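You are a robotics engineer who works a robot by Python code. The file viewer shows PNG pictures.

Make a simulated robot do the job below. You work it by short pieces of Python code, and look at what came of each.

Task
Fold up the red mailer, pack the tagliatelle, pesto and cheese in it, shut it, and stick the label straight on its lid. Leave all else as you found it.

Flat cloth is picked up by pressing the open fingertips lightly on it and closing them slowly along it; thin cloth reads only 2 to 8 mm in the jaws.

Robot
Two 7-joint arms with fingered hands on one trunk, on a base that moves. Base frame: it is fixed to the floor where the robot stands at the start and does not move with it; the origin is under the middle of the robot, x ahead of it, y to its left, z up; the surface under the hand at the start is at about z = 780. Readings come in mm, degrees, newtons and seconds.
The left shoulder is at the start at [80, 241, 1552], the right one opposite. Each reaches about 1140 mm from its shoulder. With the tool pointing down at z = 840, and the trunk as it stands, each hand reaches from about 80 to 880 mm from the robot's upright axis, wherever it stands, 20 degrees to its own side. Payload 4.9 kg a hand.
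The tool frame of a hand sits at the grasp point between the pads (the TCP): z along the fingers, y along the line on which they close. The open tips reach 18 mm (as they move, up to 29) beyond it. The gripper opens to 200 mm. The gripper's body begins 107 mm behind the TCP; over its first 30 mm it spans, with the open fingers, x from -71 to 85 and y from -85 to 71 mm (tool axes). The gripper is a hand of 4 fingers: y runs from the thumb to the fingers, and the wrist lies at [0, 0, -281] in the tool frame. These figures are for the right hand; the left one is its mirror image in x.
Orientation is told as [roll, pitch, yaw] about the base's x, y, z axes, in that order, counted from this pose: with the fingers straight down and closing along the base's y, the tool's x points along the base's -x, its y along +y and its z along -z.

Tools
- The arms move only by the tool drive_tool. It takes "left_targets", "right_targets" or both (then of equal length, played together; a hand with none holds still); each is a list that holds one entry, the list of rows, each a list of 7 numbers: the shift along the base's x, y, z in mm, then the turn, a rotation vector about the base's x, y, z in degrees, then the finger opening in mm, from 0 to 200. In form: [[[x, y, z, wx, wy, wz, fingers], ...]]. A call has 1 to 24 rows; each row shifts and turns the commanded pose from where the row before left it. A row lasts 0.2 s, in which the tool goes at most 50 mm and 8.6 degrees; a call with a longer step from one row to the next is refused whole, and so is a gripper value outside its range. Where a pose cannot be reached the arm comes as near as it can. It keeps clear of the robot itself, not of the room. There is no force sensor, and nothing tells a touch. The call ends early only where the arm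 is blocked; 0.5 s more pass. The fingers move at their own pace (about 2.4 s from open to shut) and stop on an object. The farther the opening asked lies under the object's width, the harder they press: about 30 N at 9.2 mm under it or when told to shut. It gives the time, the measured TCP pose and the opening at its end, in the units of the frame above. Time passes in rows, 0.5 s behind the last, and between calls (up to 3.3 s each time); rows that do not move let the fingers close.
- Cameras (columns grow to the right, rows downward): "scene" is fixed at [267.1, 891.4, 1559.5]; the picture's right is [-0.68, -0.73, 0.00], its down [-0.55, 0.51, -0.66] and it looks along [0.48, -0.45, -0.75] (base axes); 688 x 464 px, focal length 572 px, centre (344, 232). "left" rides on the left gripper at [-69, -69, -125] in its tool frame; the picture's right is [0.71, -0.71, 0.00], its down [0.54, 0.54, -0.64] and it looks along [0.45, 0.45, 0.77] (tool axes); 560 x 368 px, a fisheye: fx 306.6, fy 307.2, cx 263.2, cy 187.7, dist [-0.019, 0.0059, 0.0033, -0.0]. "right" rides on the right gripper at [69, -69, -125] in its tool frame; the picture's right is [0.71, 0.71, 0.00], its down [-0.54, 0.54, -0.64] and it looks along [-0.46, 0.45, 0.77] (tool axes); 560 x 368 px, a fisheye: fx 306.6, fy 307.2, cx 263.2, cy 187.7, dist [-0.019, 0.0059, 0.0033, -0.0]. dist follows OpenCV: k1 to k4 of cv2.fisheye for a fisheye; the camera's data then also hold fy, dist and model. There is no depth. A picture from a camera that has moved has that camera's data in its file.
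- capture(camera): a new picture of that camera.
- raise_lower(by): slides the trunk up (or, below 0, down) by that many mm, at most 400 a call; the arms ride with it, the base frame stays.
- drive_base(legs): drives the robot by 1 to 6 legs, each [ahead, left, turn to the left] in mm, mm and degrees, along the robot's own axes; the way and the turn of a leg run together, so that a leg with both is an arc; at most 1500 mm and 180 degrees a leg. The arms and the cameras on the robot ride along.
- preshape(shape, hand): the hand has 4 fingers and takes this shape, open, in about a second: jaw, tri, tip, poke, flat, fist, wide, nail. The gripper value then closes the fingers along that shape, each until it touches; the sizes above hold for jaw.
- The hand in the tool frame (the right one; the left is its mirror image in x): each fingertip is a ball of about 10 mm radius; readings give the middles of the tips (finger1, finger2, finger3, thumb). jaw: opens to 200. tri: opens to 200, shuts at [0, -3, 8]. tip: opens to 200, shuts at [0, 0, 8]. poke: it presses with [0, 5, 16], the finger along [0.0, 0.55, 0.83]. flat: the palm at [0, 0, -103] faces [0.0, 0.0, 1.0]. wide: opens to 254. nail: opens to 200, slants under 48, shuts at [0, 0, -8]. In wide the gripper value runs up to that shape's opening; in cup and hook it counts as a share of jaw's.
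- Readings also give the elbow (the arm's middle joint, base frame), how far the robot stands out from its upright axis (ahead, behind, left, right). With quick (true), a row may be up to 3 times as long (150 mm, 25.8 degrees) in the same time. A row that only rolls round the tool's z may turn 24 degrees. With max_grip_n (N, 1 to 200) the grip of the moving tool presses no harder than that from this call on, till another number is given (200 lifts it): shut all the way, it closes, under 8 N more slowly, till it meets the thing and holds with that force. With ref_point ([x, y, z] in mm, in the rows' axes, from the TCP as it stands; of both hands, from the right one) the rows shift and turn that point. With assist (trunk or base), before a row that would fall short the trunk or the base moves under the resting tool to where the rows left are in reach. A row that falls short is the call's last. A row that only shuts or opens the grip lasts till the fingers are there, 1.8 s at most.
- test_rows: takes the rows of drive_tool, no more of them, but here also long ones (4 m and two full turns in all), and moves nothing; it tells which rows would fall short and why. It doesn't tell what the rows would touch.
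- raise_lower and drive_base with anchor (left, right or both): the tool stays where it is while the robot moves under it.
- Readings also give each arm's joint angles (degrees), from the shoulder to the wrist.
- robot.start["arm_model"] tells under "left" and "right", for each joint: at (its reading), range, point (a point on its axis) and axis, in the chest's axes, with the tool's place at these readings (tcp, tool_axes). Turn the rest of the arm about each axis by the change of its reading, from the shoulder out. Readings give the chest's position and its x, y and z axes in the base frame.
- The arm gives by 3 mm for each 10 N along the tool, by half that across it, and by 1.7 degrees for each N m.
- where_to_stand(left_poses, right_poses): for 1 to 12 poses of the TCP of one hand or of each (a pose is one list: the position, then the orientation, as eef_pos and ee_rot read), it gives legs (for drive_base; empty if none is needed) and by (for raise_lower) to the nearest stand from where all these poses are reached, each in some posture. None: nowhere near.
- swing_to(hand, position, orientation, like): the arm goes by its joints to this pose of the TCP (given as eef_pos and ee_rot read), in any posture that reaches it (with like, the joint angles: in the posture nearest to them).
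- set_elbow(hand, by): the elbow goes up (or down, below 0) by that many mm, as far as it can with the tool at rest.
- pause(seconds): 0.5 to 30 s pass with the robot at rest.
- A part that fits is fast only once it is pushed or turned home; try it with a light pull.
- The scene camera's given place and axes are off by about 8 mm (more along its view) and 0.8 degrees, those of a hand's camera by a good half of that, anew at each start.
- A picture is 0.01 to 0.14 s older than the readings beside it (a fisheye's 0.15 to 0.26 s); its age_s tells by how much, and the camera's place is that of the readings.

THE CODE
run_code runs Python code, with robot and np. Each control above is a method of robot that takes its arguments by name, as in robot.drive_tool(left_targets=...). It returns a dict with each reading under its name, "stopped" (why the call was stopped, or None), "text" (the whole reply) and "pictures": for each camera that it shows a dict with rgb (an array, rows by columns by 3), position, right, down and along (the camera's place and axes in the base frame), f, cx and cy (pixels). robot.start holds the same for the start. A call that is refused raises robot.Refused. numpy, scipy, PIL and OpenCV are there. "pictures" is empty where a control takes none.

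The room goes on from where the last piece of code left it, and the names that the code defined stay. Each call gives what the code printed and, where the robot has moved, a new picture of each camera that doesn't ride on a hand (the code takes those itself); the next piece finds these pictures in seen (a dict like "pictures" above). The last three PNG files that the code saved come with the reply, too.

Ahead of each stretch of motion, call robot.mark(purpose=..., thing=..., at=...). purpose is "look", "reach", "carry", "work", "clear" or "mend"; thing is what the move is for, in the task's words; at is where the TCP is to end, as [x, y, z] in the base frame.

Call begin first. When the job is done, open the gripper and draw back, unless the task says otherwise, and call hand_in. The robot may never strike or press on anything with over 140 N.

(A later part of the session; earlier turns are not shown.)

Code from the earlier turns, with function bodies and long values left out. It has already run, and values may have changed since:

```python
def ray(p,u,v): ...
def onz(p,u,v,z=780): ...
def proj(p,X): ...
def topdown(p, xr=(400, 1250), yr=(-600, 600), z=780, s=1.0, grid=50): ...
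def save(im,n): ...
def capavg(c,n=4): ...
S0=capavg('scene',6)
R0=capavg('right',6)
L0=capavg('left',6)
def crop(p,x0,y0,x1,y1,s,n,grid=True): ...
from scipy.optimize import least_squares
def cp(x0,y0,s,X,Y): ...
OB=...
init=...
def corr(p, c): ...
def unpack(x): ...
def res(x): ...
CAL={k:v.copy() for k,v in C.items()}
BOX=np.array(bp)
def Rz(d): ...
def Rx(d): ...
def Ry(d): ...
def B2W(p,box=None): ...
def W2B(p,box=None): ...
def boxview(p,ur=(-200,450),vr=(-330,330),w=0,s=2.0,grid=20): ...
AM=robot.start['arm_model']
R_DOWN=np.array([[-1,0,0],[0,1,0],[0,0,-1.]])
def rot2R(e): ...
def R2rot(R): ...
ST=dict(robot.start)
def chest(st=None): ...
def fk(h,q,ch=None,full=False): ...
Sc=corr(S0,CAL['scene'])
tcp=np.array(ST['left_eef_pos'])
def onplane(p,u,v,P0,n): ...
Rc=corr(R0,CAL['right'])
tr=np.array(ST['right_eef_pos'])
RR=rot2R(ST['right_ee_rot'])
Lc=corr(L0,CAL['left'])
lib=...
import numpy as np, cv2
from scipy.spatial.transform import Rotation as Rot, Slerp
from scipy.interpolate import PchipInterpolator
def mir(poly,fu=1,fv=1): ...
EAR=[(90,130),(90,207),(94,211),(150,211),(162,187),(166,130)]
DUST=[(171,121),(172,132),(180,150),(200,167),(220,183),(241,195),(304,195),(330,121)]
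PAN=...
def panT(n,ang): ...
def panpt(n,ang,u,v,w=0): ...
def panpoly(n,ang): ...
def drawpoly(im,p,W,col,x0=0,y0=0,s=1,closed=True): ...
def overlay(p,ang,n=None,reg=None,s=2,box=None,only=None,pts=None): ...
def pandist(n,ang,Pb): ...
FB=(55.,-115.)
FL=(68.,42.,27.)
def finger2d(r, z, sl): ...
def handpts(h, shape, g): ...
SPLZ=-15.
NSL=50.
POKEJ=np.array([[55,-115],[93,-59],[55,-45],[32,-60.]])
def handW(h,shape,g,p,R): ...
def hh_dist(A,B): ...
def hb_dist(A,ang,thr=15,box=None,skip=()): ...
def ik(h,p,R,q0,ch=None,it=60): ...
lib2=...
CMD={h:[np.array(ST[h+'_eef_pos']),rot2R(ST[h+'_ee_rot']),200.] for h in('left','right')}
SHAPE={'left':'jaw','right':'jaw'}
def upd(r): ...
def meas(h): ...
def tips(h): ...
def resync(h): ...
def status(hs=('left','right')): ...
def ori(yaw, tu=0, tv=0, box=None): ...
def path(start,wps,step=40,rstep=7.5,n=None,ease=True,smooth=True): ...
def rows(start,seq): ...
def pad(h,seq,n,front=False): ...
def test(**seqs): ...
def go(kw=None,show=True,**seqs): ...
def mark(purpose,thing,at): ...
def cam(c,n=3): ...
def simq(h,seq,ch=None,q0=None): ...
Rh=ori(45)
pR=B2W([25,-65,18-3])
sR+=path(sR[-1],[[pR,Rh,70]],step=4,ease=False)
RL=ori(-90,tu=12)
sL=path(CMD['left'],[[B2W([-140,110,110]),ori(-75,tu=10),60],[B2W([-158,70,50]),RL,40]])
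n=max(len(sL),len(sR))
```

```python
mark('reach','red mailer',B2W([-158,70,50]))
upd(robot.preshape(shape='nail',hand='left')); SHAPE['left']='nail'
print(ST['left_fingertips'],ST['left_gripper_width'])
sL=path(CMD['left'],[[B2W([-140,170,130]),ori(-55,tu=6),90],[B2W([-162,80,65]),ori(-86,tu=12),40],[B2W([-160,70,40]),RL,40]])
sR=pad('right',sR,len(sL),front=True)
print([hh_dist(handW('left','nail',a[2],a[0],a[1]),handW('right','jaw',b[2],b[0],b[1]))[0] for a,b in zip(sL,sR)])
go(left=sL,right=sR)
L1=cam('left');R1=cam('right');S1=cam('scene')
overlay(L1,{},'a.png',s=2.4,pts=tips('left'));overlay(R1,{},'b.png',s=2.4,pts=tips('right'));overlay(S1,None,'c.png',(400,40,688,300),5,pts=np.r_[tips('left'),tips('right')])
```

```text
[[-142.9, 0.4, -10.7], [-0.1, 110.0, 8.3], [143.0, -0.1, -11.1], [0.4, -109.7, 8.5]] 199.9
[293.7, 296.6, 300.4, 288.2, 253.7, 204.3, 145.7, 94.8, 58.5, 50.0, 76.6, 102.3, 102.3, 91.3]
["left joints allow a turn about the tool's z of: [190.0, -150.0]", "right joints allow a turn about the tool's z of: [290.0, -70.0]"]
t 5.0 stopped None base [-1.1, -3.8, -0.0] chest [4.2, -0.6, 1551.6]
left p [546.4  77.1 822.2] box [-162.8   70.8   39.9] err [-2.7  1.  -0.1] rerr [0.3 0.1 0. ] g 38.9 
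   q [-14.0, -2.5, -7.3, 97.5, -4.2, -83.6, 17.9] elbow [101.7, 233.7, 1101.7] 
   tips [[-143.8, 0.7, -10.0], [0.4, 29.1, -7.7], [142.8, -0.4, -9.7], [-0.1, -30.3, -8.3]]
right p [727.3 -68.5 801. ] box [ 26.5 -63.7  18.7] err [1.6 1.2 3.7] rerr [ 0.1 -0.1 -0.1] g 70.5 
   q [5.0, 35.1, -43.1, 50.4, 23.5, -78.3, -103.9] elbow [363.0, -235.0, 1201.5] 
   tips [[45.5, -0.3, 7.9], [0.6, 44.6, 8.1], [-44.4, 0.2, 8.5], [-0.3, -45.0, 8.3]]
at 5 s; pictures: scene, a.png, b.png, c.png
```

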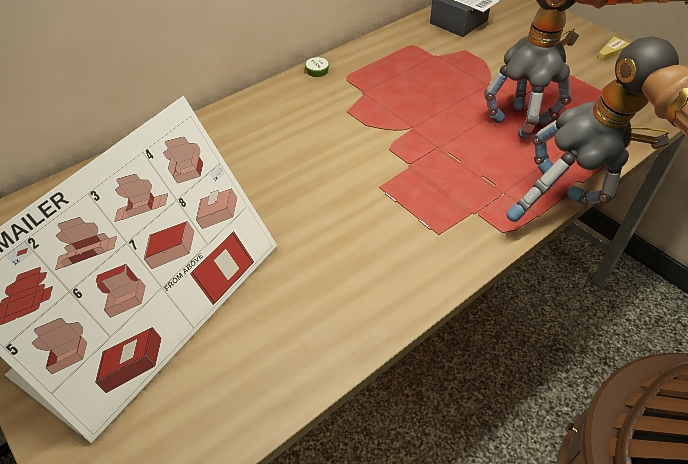

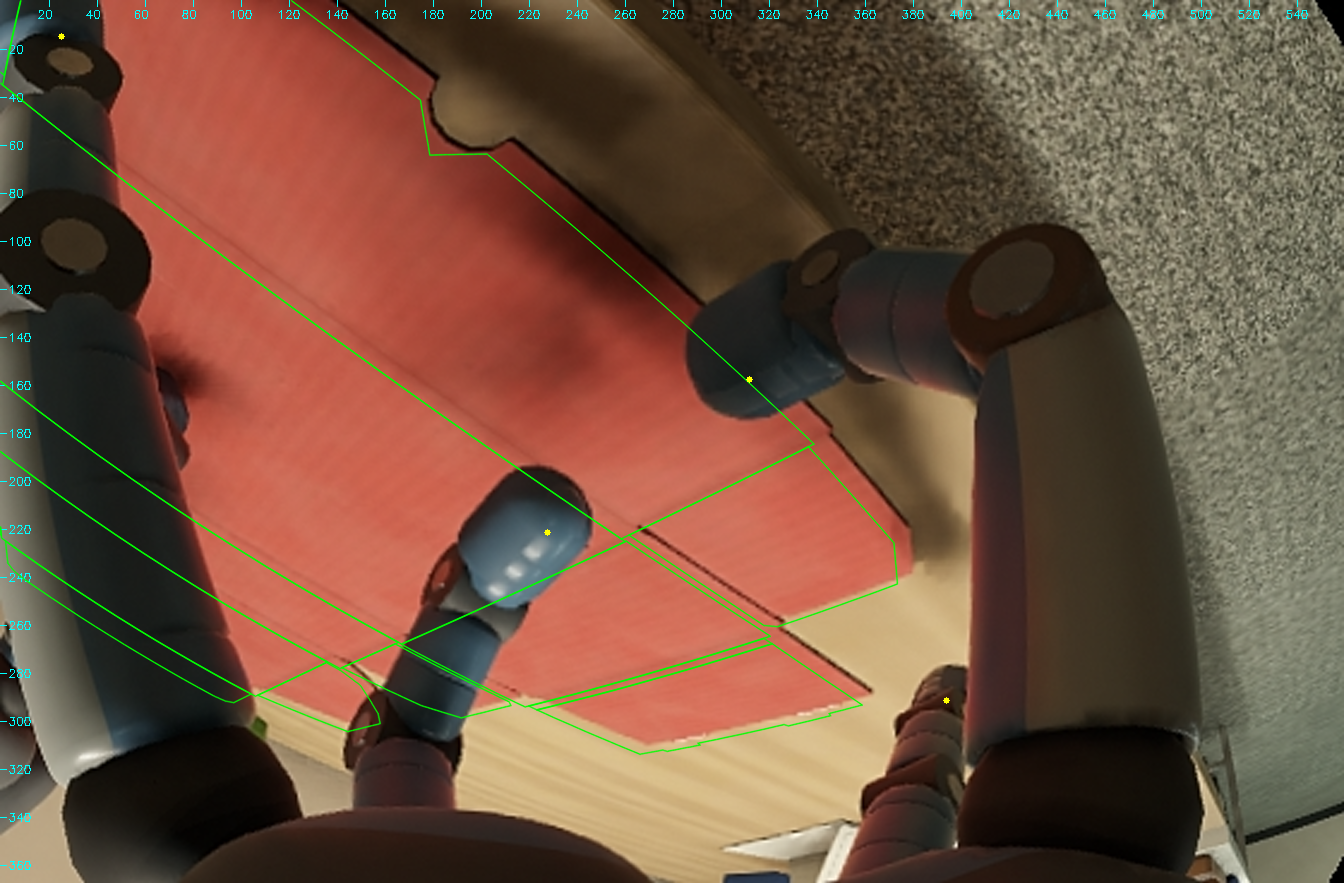

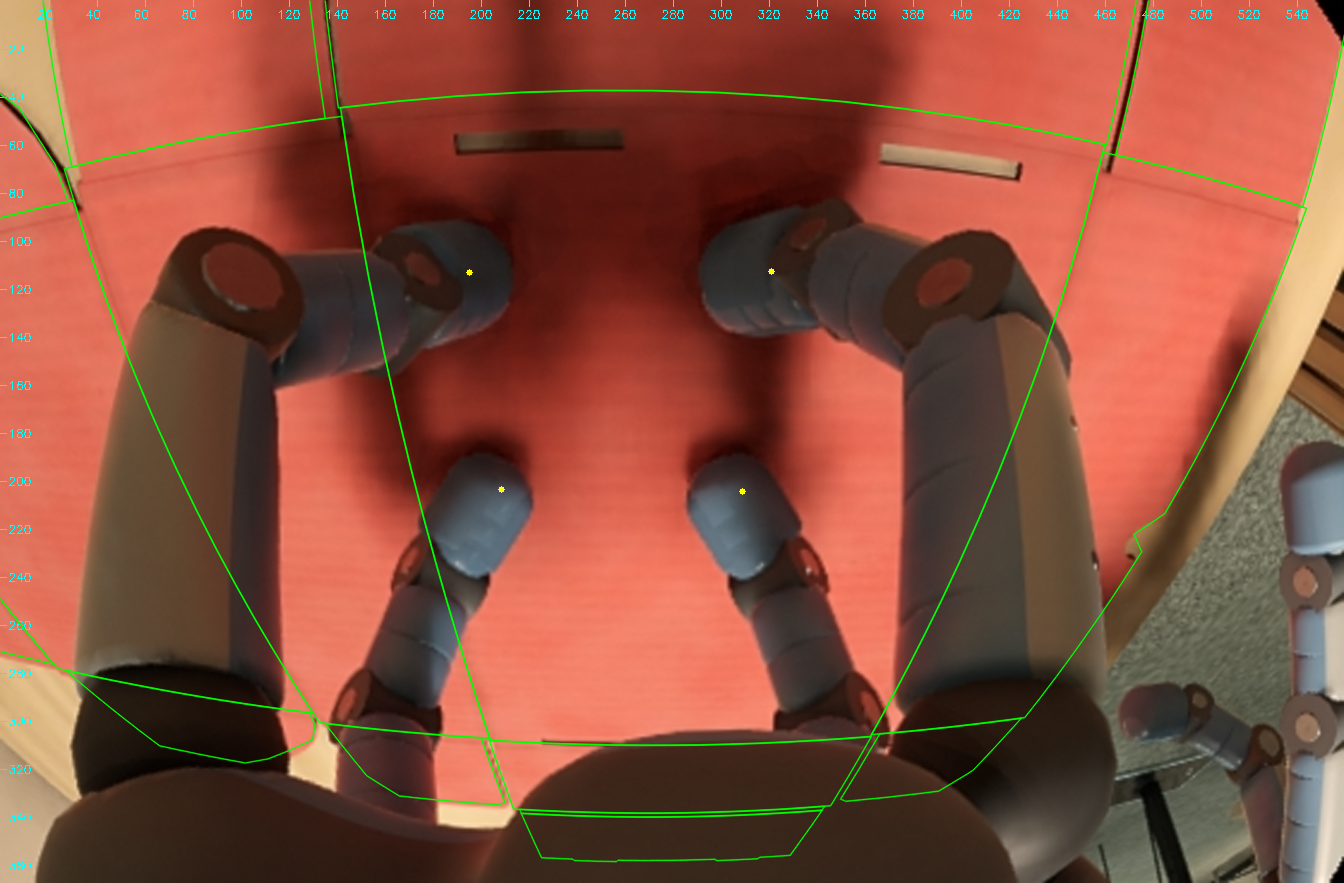

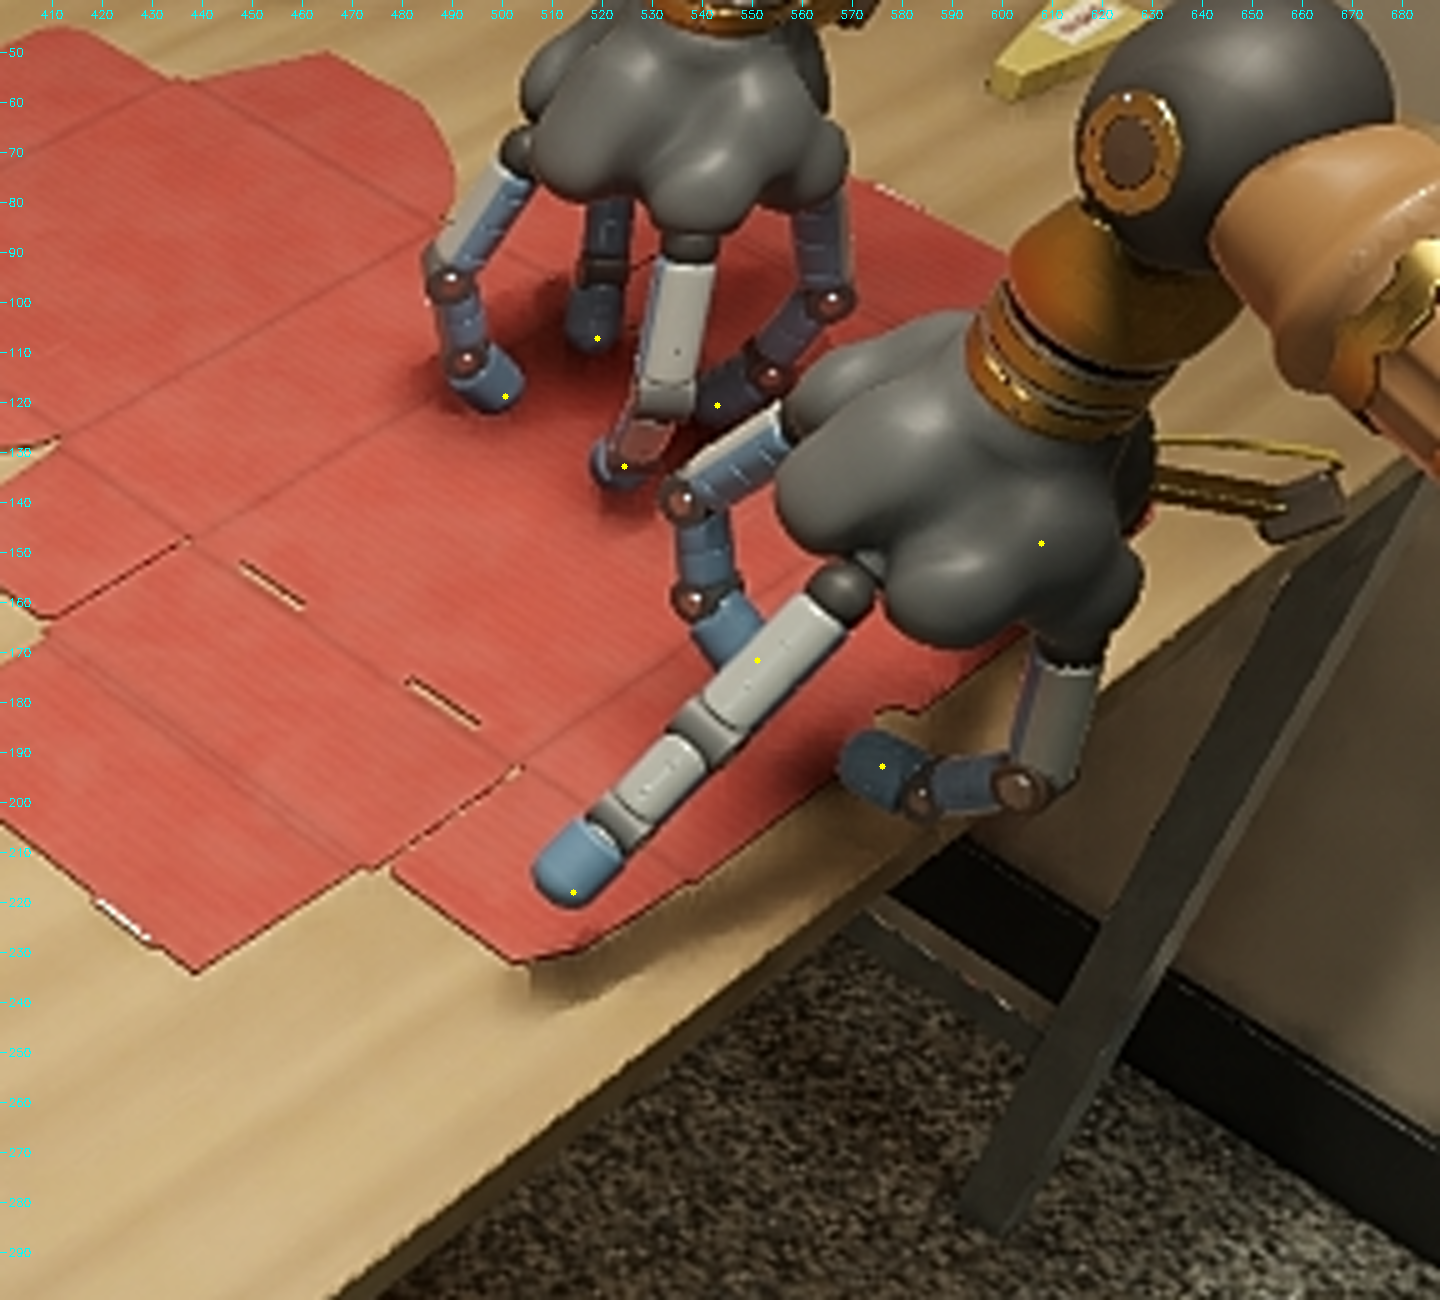

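```python
L1r=capavg('left',4);R1r=capavg('right',4);S1r=capavg('scene',4)
crop(L1r,130,20,400,320,4,'a.png'); crop(R1r,10,30,560,110,2.6,'b.png'); crop(S1r,470,20,688,230,6,'c.png')
```

```text
at 5 s; pictures: a.png, b.png, c.png
```

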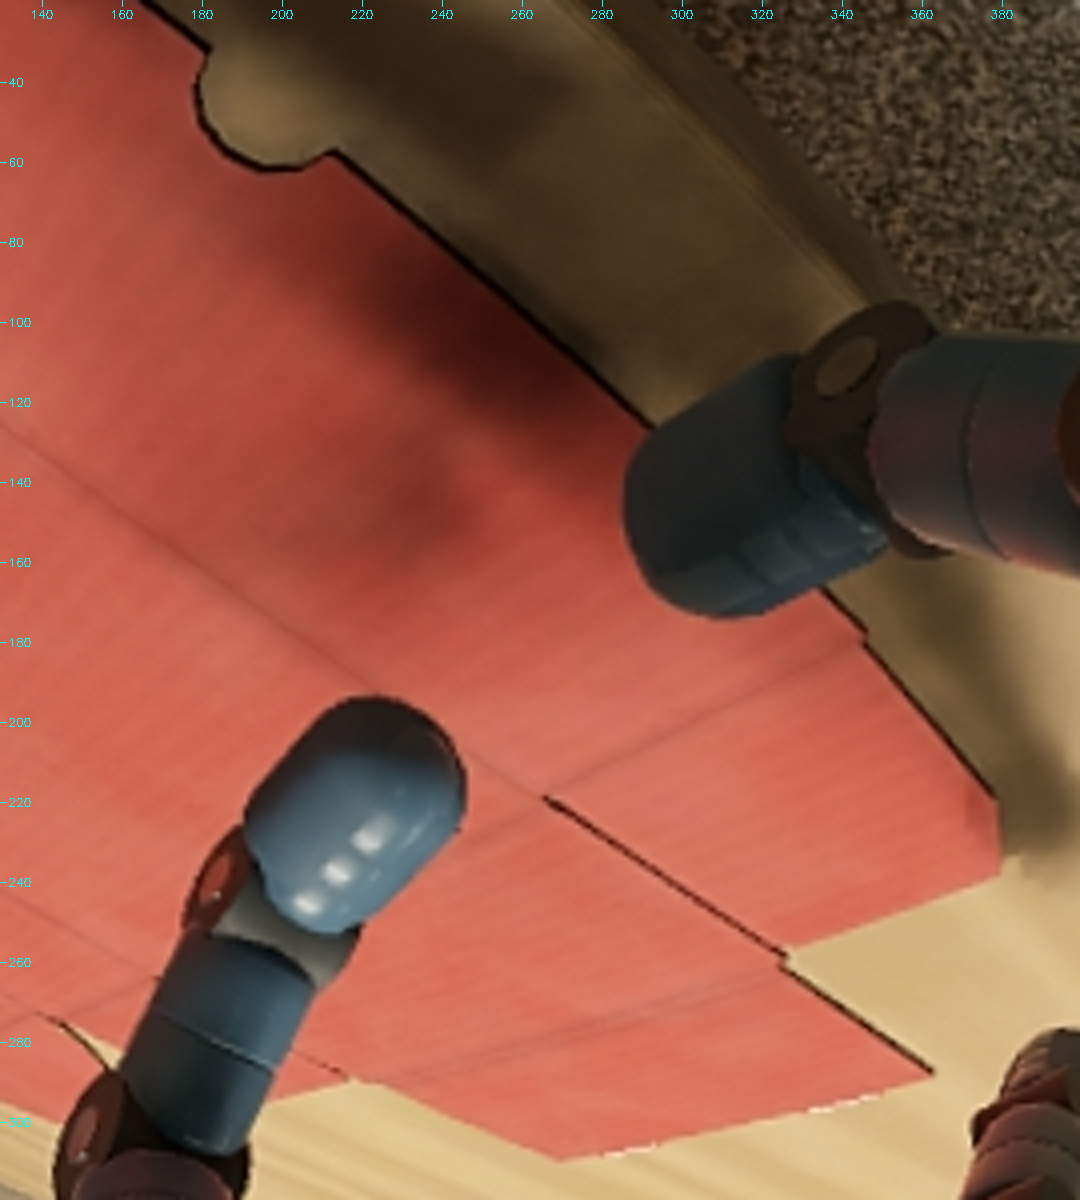

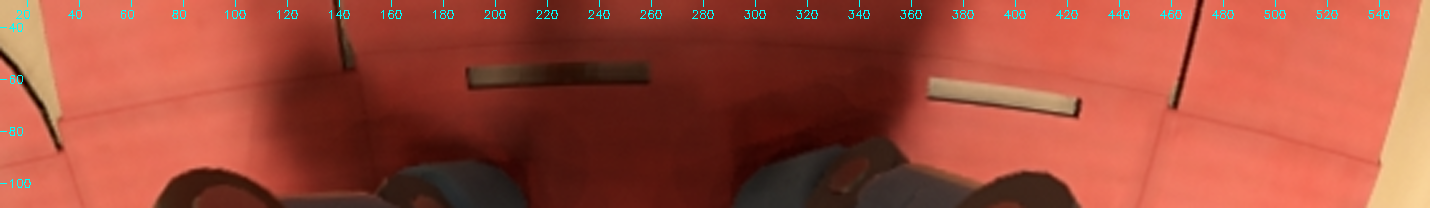

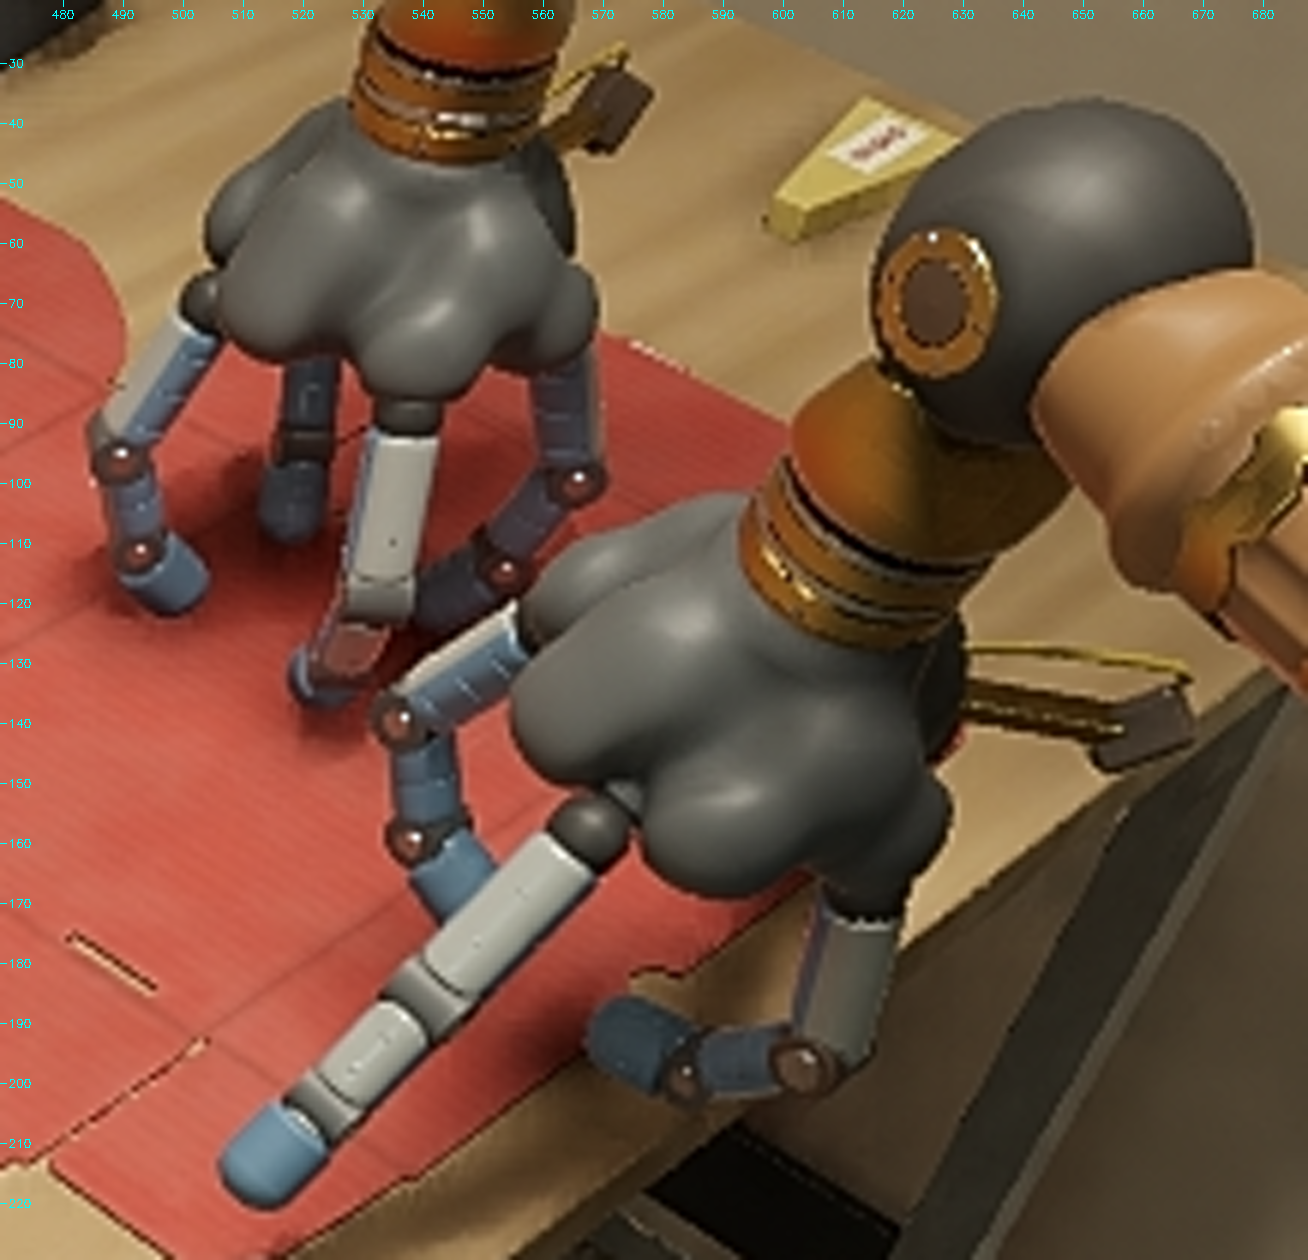

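```python
oL1=[('slit',-1,1,544,797),('ftop',-1,1,865,634),('earch',-1,1,997,803),('eartip',-1,1,1001,871),('otop',-1,1,785,955),('iend',-1,1,933,1072),('iend',1,1,560,1162),('notch',-1,1,334,153),('notch',-1,-1,206,51)]
oR1=[('slit',1,-1,349,69),('slit',-1,-1,1173,108),('slot',1,-1,558,75),('slot',-1,-1,1003,96),('droot',1,-1,62,150),('ftop',-1,-1,1382,163)]
OB+= [(L1r,'left',n,f,s,cp(130,20,4,X,Y)) for n,f,s,X,Y in oL1]+[(R1r,'right',n,f,s,cp(10,30,2.6,X,Y)) for n,f,s,X,Y in oR1]
tl,trr=tips('left'),tips('right')
FT=[(L1r,'left',tl[3],(308.3,150.8),2.5),(L1r,'left',tl[1],(226.5,214),2.5),(R1r,'right',trr[2],cp(0,0,2.4,488,497),2),(R1r,'right',trr[1],cp(0,0,2.4,731,497),2),
(S1r,'scene',trr[2],(498.5,116.5),1),(S1r,'scene',trr[3],(518,104.7),1),(S1r,'scene',trr[1],(522.5,132.5),1),(S1r,'scene',tl[3],(573.5,191.8),1),(S1r,'scene',tl[2],(513.5,214.5),1),
(S0,'scene',tcp+R_DOWN@np.array([-109.4,.3,8]),(408,103),1),(S0,'scene',tcp+R_DOWN@np.array([0,110,8.3]),(413.8,166.3),1),(S0,'scene',tcp+R_DOWN@np.array([109.8,-.4,8.1]),(520.8,167.5),1)]
init['notch']=(167,11); names=sorted(set(o[2] for o in OB))
pics={id(o[0]):o[1] for o in OB}; pid=[k for k in pics if pics[k]!='scene']
def res2(x):
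    C,(bx,by,bz,th),D=unpack(x[:-6*len(pid)]); E={k:x[len(x)-6*len(pid)+6*i:][:6] for i,k in enumerate(pid)}; r=[]
    c,s_=np.cos(np.radians(th)),np.sin(np.radians(th)); cc={}
    def cm(p,cn):
        if id(p) not in cc: cc[id(p)]=corr(p,C[cn]+E.get(id(p),0))
        return cc[id(p)]
    for p,cn,n,f,s,uv in OB:
        u,v=f*D[n][0],s*D[n][1]; X=np.array([bx+c*u-s_*v,by+s_*u+c*v,bz])
        r+=list((proj(cm(p,cn),X)-uv)/(0.9 if (p is L1r or p is R1r) else .5))
    for p,cn,X,uv,sg in FT: r+=list((proj(cm(p,cn),X)-uv)/sg)
    r+=list(C['scene']/[5,5,8,.5,.5,.5])+list(C['left']/[3,3,4,.3,.3,.3])+list(C['right']/[3,3,4,.3,.3,.3])+[(bz-783)/.7]
    for k in pid: r+=list(E[k]/[.5,.5,.5,.1,.1,.1])
    return np.array(r)
x0=np.r_[np.zeros(18),705,-3,783,-3.4,np.array([init[n] for n in names]).ravel(),np.zeros(6*len(pid))]
so=least_squares(res2,x0); C,bp,D=unpack(so.x[:-6*len(pid)]); print(C,bp);print(D); print(np.sqrt(np.mean(so.fun**2)),so.fun[2*len(OB):2*len(OB)+2*len(FT)]); print(so.x[-6*len(pid):].reshape(-1,6))
CAL={k:v.copy() for k,v in C.items()}; BOX=np.array(bp)
S1=corr(S1r,CAL['scene']);L1=corr(L1r,CAL['left']);R1=corr(R1r,CAL['right'])
pl,Rl=meas('left'); pr,Rr=meas('right')
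def tl_(p,R,px,n,off): return (R.T@(onplane(S1,*px,p+R@np.array(off,float),R@np.array(n,float))-p)).round(1)
print('L thumb',[tl_(pl,Rl,px,[1,0,0],[10,0,0]) for px in[(603.3,197.3),(583.6,198.8)]])
print('L f2',[tl_(pl,Rl,px,[1,0,0],[10,0,0]) for px in[(535.3,139.4),(537.8,159.6)]])
print('R f3',[tl_(pr,Rr,px,[0,1,0],[0,10,0]) for px in[(489.3,96),(492.5,111.3)]])
print('R f1',[tl_(pr,Rr,px,[0,1,0],[0,10,0]) for px in[(565.6,99.3),(553.6,114.3)]])
print('L cam',tl_(pl,Rl,(660,140),[1,-1,0],[0,0,0]),tl_(pl,Rl,(667,133),[1,-1,0],[0,0,0]),'wrist',tl_(pl,Rl,(647,65),[1,0,0],[0,0,0]))
overlay(L1,{},'a.png',s=2.4,pts=tips('left'))
```

```text
{'scene': array([-4.77,  4.69, -4.62,  0.2 ,  0.38,  0.62]), 'left': array([ 0.62, -1.05, -0.42, -0.29, -0.23,  0.38]), 'right': array([ 5.23,  0.33, -7.93, -0.16,  0.36, -0.23])} [699.74  -0.9  782.63  -3.64]
{'dcurve': array([241.52, 195.77]), 'dfront': array([304.22, 195.62]), 'droot': array([170.67, 122.91]), 'earch': array([162.87, 187.41]), 'eartip': array([150.52, 211.73]), 'ftop': array([167.96, 130.35]), 'iend': array([ 79.93, 303.61]), 'lidf': array([335.78, 120.62]), 'notch': array([167.89,  11.38]), 'otop': array([ 86.86, 216.83]), 'slit': array([ 88.05, 130.73]), 'slot': array([ 45.4 , 126.47])}
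0.66543652789093 [ 0.84 -0.3   0.4   0.29  0.8  -0.26 -0.73 -0.02  0.77  0.92 -0.55  1.1   0.38 -1.21  0.96 -1.03 -0.32  1.49  0.6   0.21  0.18 -0.35 -1.81 -0.5 ]
[[ 0.34  0.11  0.16 -0.04  0.09 -0.01]
 [-0.02  0.    0.21 -0.01 -0.03  0.03]
 [ 0.03 -0.03 -0.21 -0.02  0.01  0.02]
 [-0.2  -0.1  -0.28  0.03 -0.05 -0.02]]
L thumb [array([ 10. , -77.2, -50.1]), array([ 10. , -53.4, -17.9])]
L f2 [array([ 10. ,  80.1, -49.4]), array([ 10. ,  55.6, -16.6])]
R f3 [array([-78. ,  10. , -51.8]), array([-64.1,  10. , -13.8])]
R f1 [array([ 77.8,  10. , -52.7]), array([ 63.9,  10. , -13.9])]
L cam [ -74.6  -74.6 -144. ] [ -75.4  -75.4 -161.4] wrist [   0.     0.6 -281.1]
at 5 s; pictures: a.png
```

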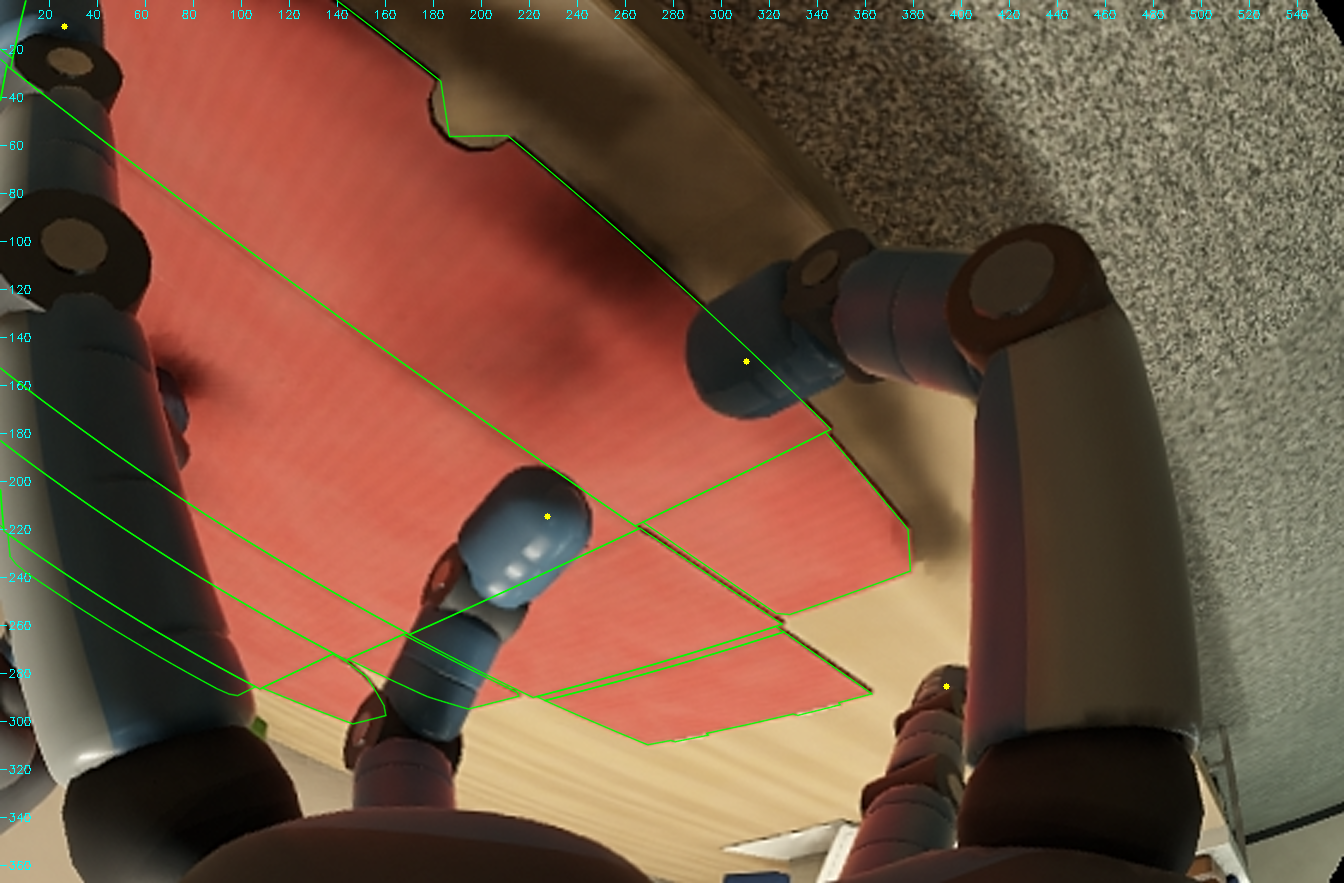

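```python
def finger2d(r,z,sl=None,k=0.6):
    # PIP/DIP coupled: solve base angle and bend
    L=(67.,41.,28.); best=None
    def pts(a,b):
        an=np.radians([a,a+b,a+b+k*b]); d=np.stack([-np.sin(an),np.cos(an)],1)*np.array(L)[:,None]
        return np.vstack([[0,0],np.cumsum(d,0)])
    T=np.array([r-55,z+115.]); dist=np.linalg.norm(T); bs=np.linspace(0,110,111)
    E=np.array([pts(0,b)[-1] for b in bs]); ds=np.linalg.norm(E,axis=1); b=np.interp(-dist,-ds,bs); e=pts(0,b)[-1]
    a=np.degrees(np.arctan2(-T[0],T[1])-np.arctan2(-e[0],e[1])); o=pts(a,b)+[55,-115]; o[-1]=[r,z]; return o
import functools
_f2=functools.lru_cache(None)(finger2d)
def handpts(h,shape,g):
    mx=1 if h=='right' else -1; dirs=[(mx,0),(0,1),(-mx,0),(0,-1)]; r=round(g/2+10); out=[]
    for i,dv in enumerate(dirs):
        if shape=='jaw': J=_f2(r,8)
        elif shape=='wide': J=_f2(r,-9)
        elif shape in('tip','nail'):
            if i in(0,2): J=_f2(143,-10)
            elif shape=='tip' or g>48: J=_f2(r,8)
            else: J=_f2(r,-8)
        elif shape=='poke': J=_f2(0.5,7.7) if i==3 else POKEJ
        elif shape=='flat': J=_f2(55,20)
        for k in range(3):
            for t in np.linspace(0,1,(7,5,4)[k])[(1 if k else 0):]:
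                a=J[k]+(J[k+1]-J[k])*t; out.append((a[0]*dv[0],a[0]*dv[1],a[1],10.5 if k<2 or t<1 else 10,i*10+k+(5 if (k==2 and t==1) else 0)))
    for dv in dirs: out.append((49*dv[0],49*dv[1],-130,23,50)); out.append((35*dv[0],35*dv[1],-148,24,50))
    for a in(1,-1):
        for b in(1,-1): out.append((34*a,34*b,-130,27,50))
    out.append((0,0,-140,37,50)); out.append((72*mx,-72,-138,20,51)); out.append((75*mx,-75,-152,17,51)); out.append((48*mx,-48,-158,14,51))
    for z in(-180,-205,-230): out.append((0,0,z,34,52))
    out.append((0,0,-281,52,53))
    return np.array(out)
print(_f2(45,8),_f2(30,-8),_f2(110,8),_f2(10,8))
def at(pt_box,R,tool_pt,g): return [B2W(pt_box)-R@np.array(tool_pt,float),R,g]
resync('left')
TH=np.array([0,-30,-8.]); RL=ori(-90,tu=6)
print(W2B(tips('left')))
mark('work','red mailer: front wall',at([-172,70,25],RL,TH,40)[0])
s=path(CMD['left'],[at([-186,70,16],RL,TH,40)],step=15)
s+=path(s[-1],[at([-185,70,8.5],RL,TH,40)],step=4,ease=False)
go(left=s); print(W2B(tips('left')))
L2=cam('left'); overlay(L2,{},'a.png',(180,60,420,260),5,pts=tips('left'))
```

```text
[[  55.   -115.  ]
 [  76.92  -51.69]
 [  63.63  -12.9 ]
 [  45.      8.  ]] [[  55.   -115.  ]
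 [  79.06  -52.47]
 [  55.9   -18.64]
 [  30.     -8.  ]] [[  55.   -115.  ]
 [  90.11  -57.93]
 [ 103.92  -19.33]
 [ 110.      8.  ]] [[  55.   -115.  ]
 [  49.04  -48.27]
 [  29.19  -12.39]
 [  10.      8.  ]]
[[-158.75  -75.75   48.74]
 [-131.09   68.55   53.1 ]
 [-160.97  210.85   49.72]
 [-189.34   67.87   41.44]]
["left joints allow a turn about the tool's z of: [180.0, -150.0]"]
t 7.4 stopped None base [-1.0, -3.8, -0.0] chest [4.6, -0.9, 1551.5]
left p [550.   79.5 785.5] box [-154.5   70.7    2.9] err [-0.2  0.7 -0.8] rerr [-0.4  0.   0.2] g 39.4 
   q [-13.3, 1.5, -6.8, 88.8, -1.2, -84.4, 16.8] elbow [129.8, 224.8, 1105.1] 
   tips [[-139.2, 0.4, -8.5], [0.4, 29.1, -7.7], [142.8, -0.4, -9.7], [-0.1, -30.3, -8.3]]
right p [728.  -69.5 802.2] box [ 32.6 -66.7  19.6] err [2.3 0.2 4.9] rerr [ 0.2  0.1 -0.1] g 71.1 
   q [5.0, 35.3, -42.9, 50.2, 23.9, -78.5, -104.3] elbow [364.4, -240.7, 1205.4] 
   tips [[45.5, -0.3, 7.9], [-0.5, 45.8, 8.7], [-44.4, 0.2, 8.5], [0.2, -46.6, 7.7]]
[[-154.45  -68.41   12.33]
 [-126.41   71.32   13.56]
 [-156.55  213.59   11.47]
 [-185.54   70.54    7.95]]
at 7 s; pictures: scene, a.png
```

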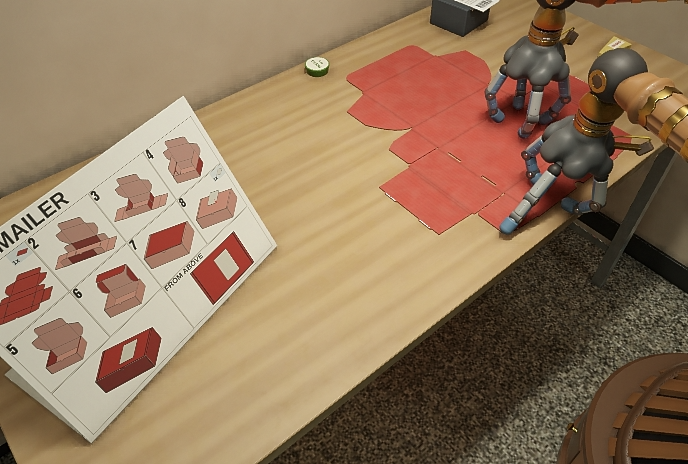

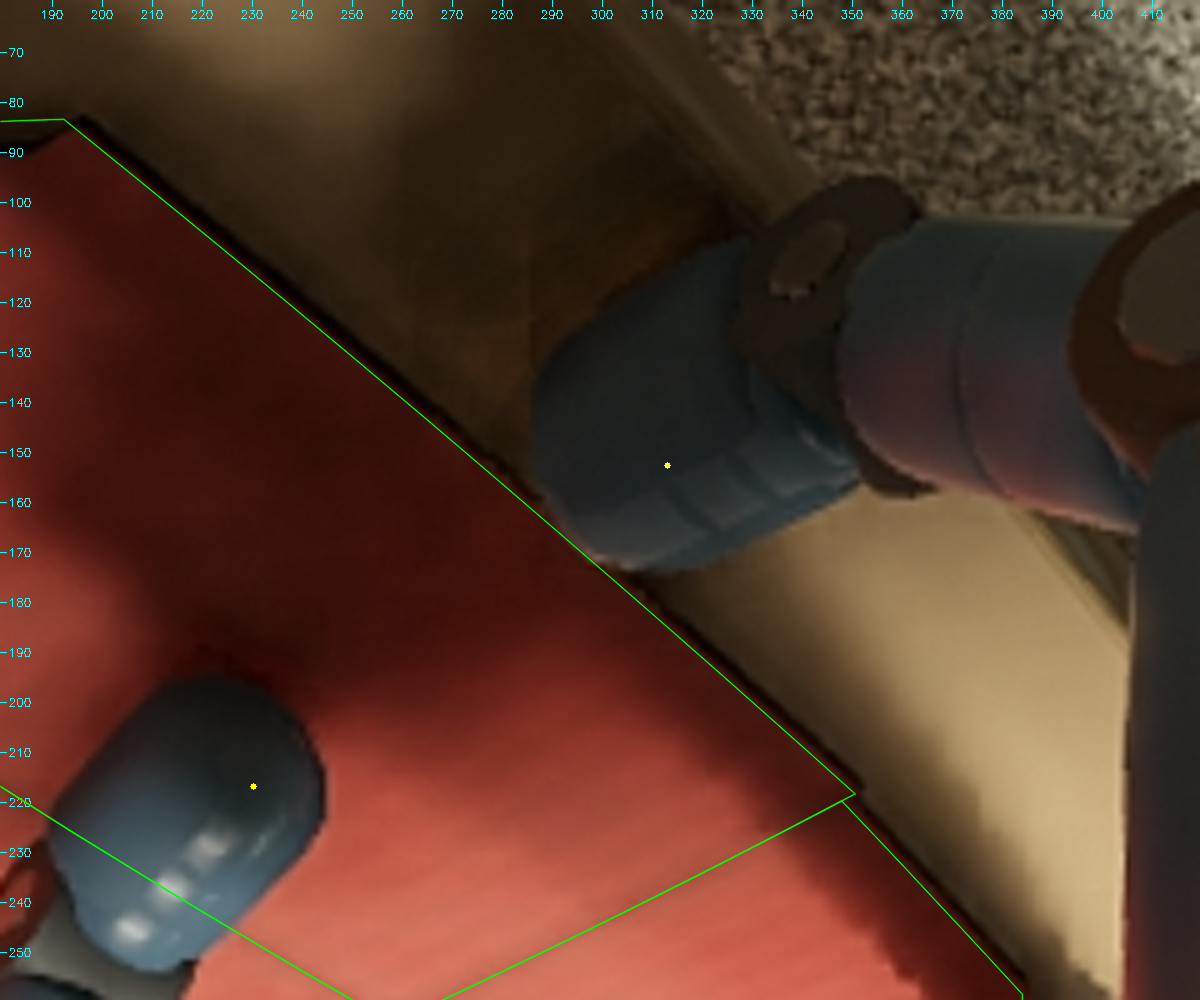

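```python
go(left=path(CMD['left'],[[CMD['left'][0]+[0,0,-2.5],RL,40]],n=1)); print(W2B(tips('left')))
L3=cam('left')
def flow(pa,pb,pts):
    a=cv2.cvtColor(pa['rgb'],cv2.COLOR_RGB2GRAY);b=cv2.cvtColor(pb['rgb'],cv2.COLOR_RGB2GRAY)
    p0=np.float32(pts).reshape(-1,1,2); p1,st,er=cv2.calcOpticalFlowPyrLK(a,b,p0,None,winSize=(21,21),maxLevel=2); return (p1-p0).reshape(-1,2)
q=B2W([[-168,11,0],[-168,-11,0],[-168,130,0],[-88,131,0],[-150,211,0],[-80,303,0]]); uv=proj(L2,q)
print(uv);print(flow(L2,L3,uv)); L2m=dict(L2);L2m['position']=L2['position']+[0,0,-2.5];print(proj(L2m,q)-uv)
print('thumb',flow(L2,L3,[(290,150),(342,112),(222,198)]))
overlay(L3,{},'a.png',s=2.4,pts=tips('left'))
```

```text
["left joints allow a turn about the tool's z of: [190.0, -150.0]"]
t 8.2 stopped None base [-1.0, -3.8, -0.0] chest [4.6, -0.9, 1551.5]
left p [552.3  78.5 785.8] box [-152.2   69.9    3.2] err [ 2.1 -0.3  2. ] rerr [-0.4  0.   0.2] g 39.8 
   q [-13.3, 1.6, -6.8, 88.5, -1.2, -84.1, 16.8] elbow [129.8, 224.8, 1105.1] 
   tips [[-139.2, 0.4, -8.5], [0.4, 29.1, -7.7], [142.8, -0.4, -9.7], [-0.9, -29.2, -8.1]]
right p [728.1 -69.7 801.9] box [ 32.7 -66.9  19.3] err [ 2.4 -0.   4.6] rerr [ 0.2  0.1 -0.2] g 69.6 
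   q [5.0, 35.3, -42.9, 50.2, 23.8, -78.4, -104.3] elbow [363.7, -239.9, 1203.6] 
   tips [[43.6, -1.0, 8.2], [0.4, 45.0, 7.4], [-44.4, 0.2, 8.5], [-0.6, -43.4, 8.0]]
[[-152.09  -69.26   12.63]
 [-124.05   70.47   13.86]
 [-154.19  212.74   11.77]
 [-182.06   68.89    8.18]]
[[193.87  84.64]
 [156.33  54.76]
 [350.43 218.19]
 [260.74 263.8 ]
 [384.06 275.15]
 [364.75 324.5 ]]
[[ 0.31  0.76]
 [-0.48  0.05]
 [ 1.72  1.95]
 [ 0.87  2.15]
 [-1.24  2.34]
 [-0.33  0.65]]
[[-1.49  2.41]
 [-2.11  2.  ]
 [ 0.46  3.13]
 [-0.27  2.81]
 [ 0.43  2.63]
 [ 0.17  2.  ]]
thumb [[ 0.79  1.47]
 [-0.34  0.57]
 [-1.57  0.5 ]]
at 8 s; pictures: scene, a.png
```

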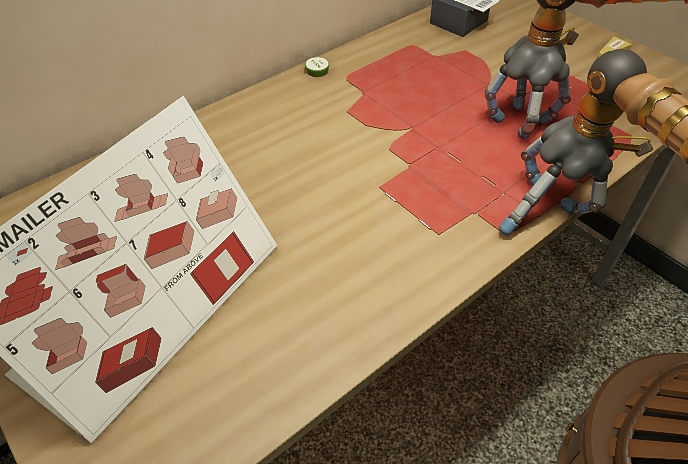

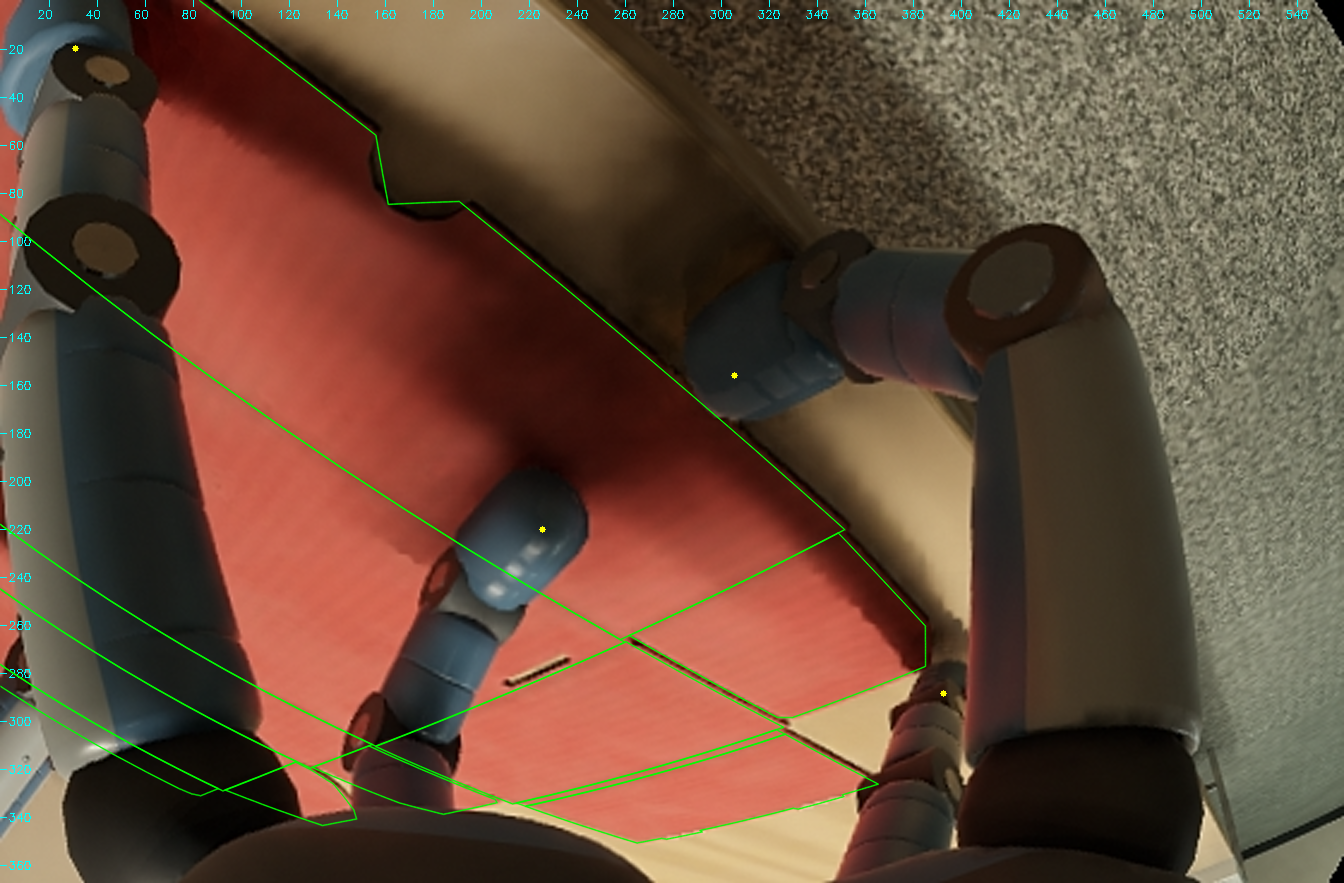

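```python
def dbox(v): return Rz(BOX[3])@np.array(v,float)
p0=CMD['left'][0].copy()
s=path(CMD['left'],[[p0+dbox([14.5,0,0.5]),RL,40]],n=4,ease=False)
go(left=s); print(W2B(tips('left')))
L4=cam('left'); print('thumb',flow(L3,L4,[(290,150),(342,112),(222,198)]))
overlay(L4,{},'a.png',(180,60,420,260),5,pts=tips('left'))
p0=CMD['left'][0].copy()
s=path(CMD['left'],[[p0+dbox([0.3,0,6]),RL,40],[p0+dbox([2.5,0,20]),ori(-90,tu=8),40]],n=4,ease=False)
go(left=s); print(W2B(tips('left')))
L5=cam('left'); overlay(L5,{},'b.png',s=2.4,pts=tips('left'))
S2=cam('scene'); overlay(S2,{},'c.png',(450,120,650,270),6)
```

```text
["left joints allow a turn about the tool's z of: [190.0, -150.0]"]
t 9.6 stopped None base [-1.1, -3.8, -0.0] chest [3.6, -0.6, 1550.6]
left p [562.7  77.3 785.9] box [-141.7   69.3    3.3] err [-1.9 -0.5  1.6] rerr [-0.5  0.7  0.2] g 40.9 
   q [-13.2, 3.4, -6.7, 86.6, -0.8, -84.6, 16.5] elbow [145.7, 223.0, 1109.0] 
   tips [[-139.2, 0.4, -8.5], [0.4, 29.1, -7.7], [142.8, -0.4, -9.7], [0.7, -33.2, -7.1]]
right p [727.6 -69.  802.5] box [ 32.1 -66.2  19.9] err [1.9 0.7 5.2] rerr [ 0.2 -0.1  0. ] g 71.7 
   q [5.0, 35.3, -43.0, 50.1, 23.7, -78.1, -104.4] elbow [364.4, -236.6, 1206.8] 
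   tips [[43.9, -0.1, 8.8], [0.4, 45.0, 7.4], [-44.4, 0.2, 8.5], [-0.3, -45.3, 8.0]]
[[-141.53  -69.78   12.98]
 [-113.46   69.95   13.62]
 [-143.62  212.21   11.64]
 [-175.44   69.94    7.26]]
thumb [[ 7.02 -8.77]
 [ 7.54 -7.43]
 [ 0.13  1.68]]
["left joints allow a turn about the tool's z of: [190.0, -150.0]"]
t 10.8 stopped None base [-0.9, -3.8, -0.0] chest [4.5, 0.3, 1552.4]
left p [567.1  76.7 804.5] box [-137.3   69.    21.9] err [-0.  -1.   0.2] rerr [-0.4  0.1  0.1] g 39.2 
   q [-13.3, 2.3, -6.8, 90.3, -1.7, -84.8, 16.5] elbow [137.0, 223.1, 1105.3] 
   tips [[-139.2, 0.4, -8.5], [0.4, 29.1, -7.7], [142.8, -0.4, -9.7], [0.2, -29.3, -7.8]]
right p [728.9 -69.1 802.4] box [ 33.4 -66.2  19.8] err [3.2 0.6 5.1] rerr [0.4 0.  0. ] g 71.2 
   q [5.1, 35.3, -42.9, 50.2, 23.8, -78.3, -104.4] elbow [366.3, -238.5, 1203.2] 
   tips [[43.9, -0.1, 8.8], [-0.2, 43.5, 7.1], [-43.7, -0.4, 8.2], [-0.3, -45.3, 8.0]]
[[-137.73  -70.12   31.31]
 [-109.53   69.57   33.49]
 [-139.37  211.88   30.42]
 [-167.39   69.18   25.56]]
at 11 s; pictures: scene, a.png, b.png, c.png
```

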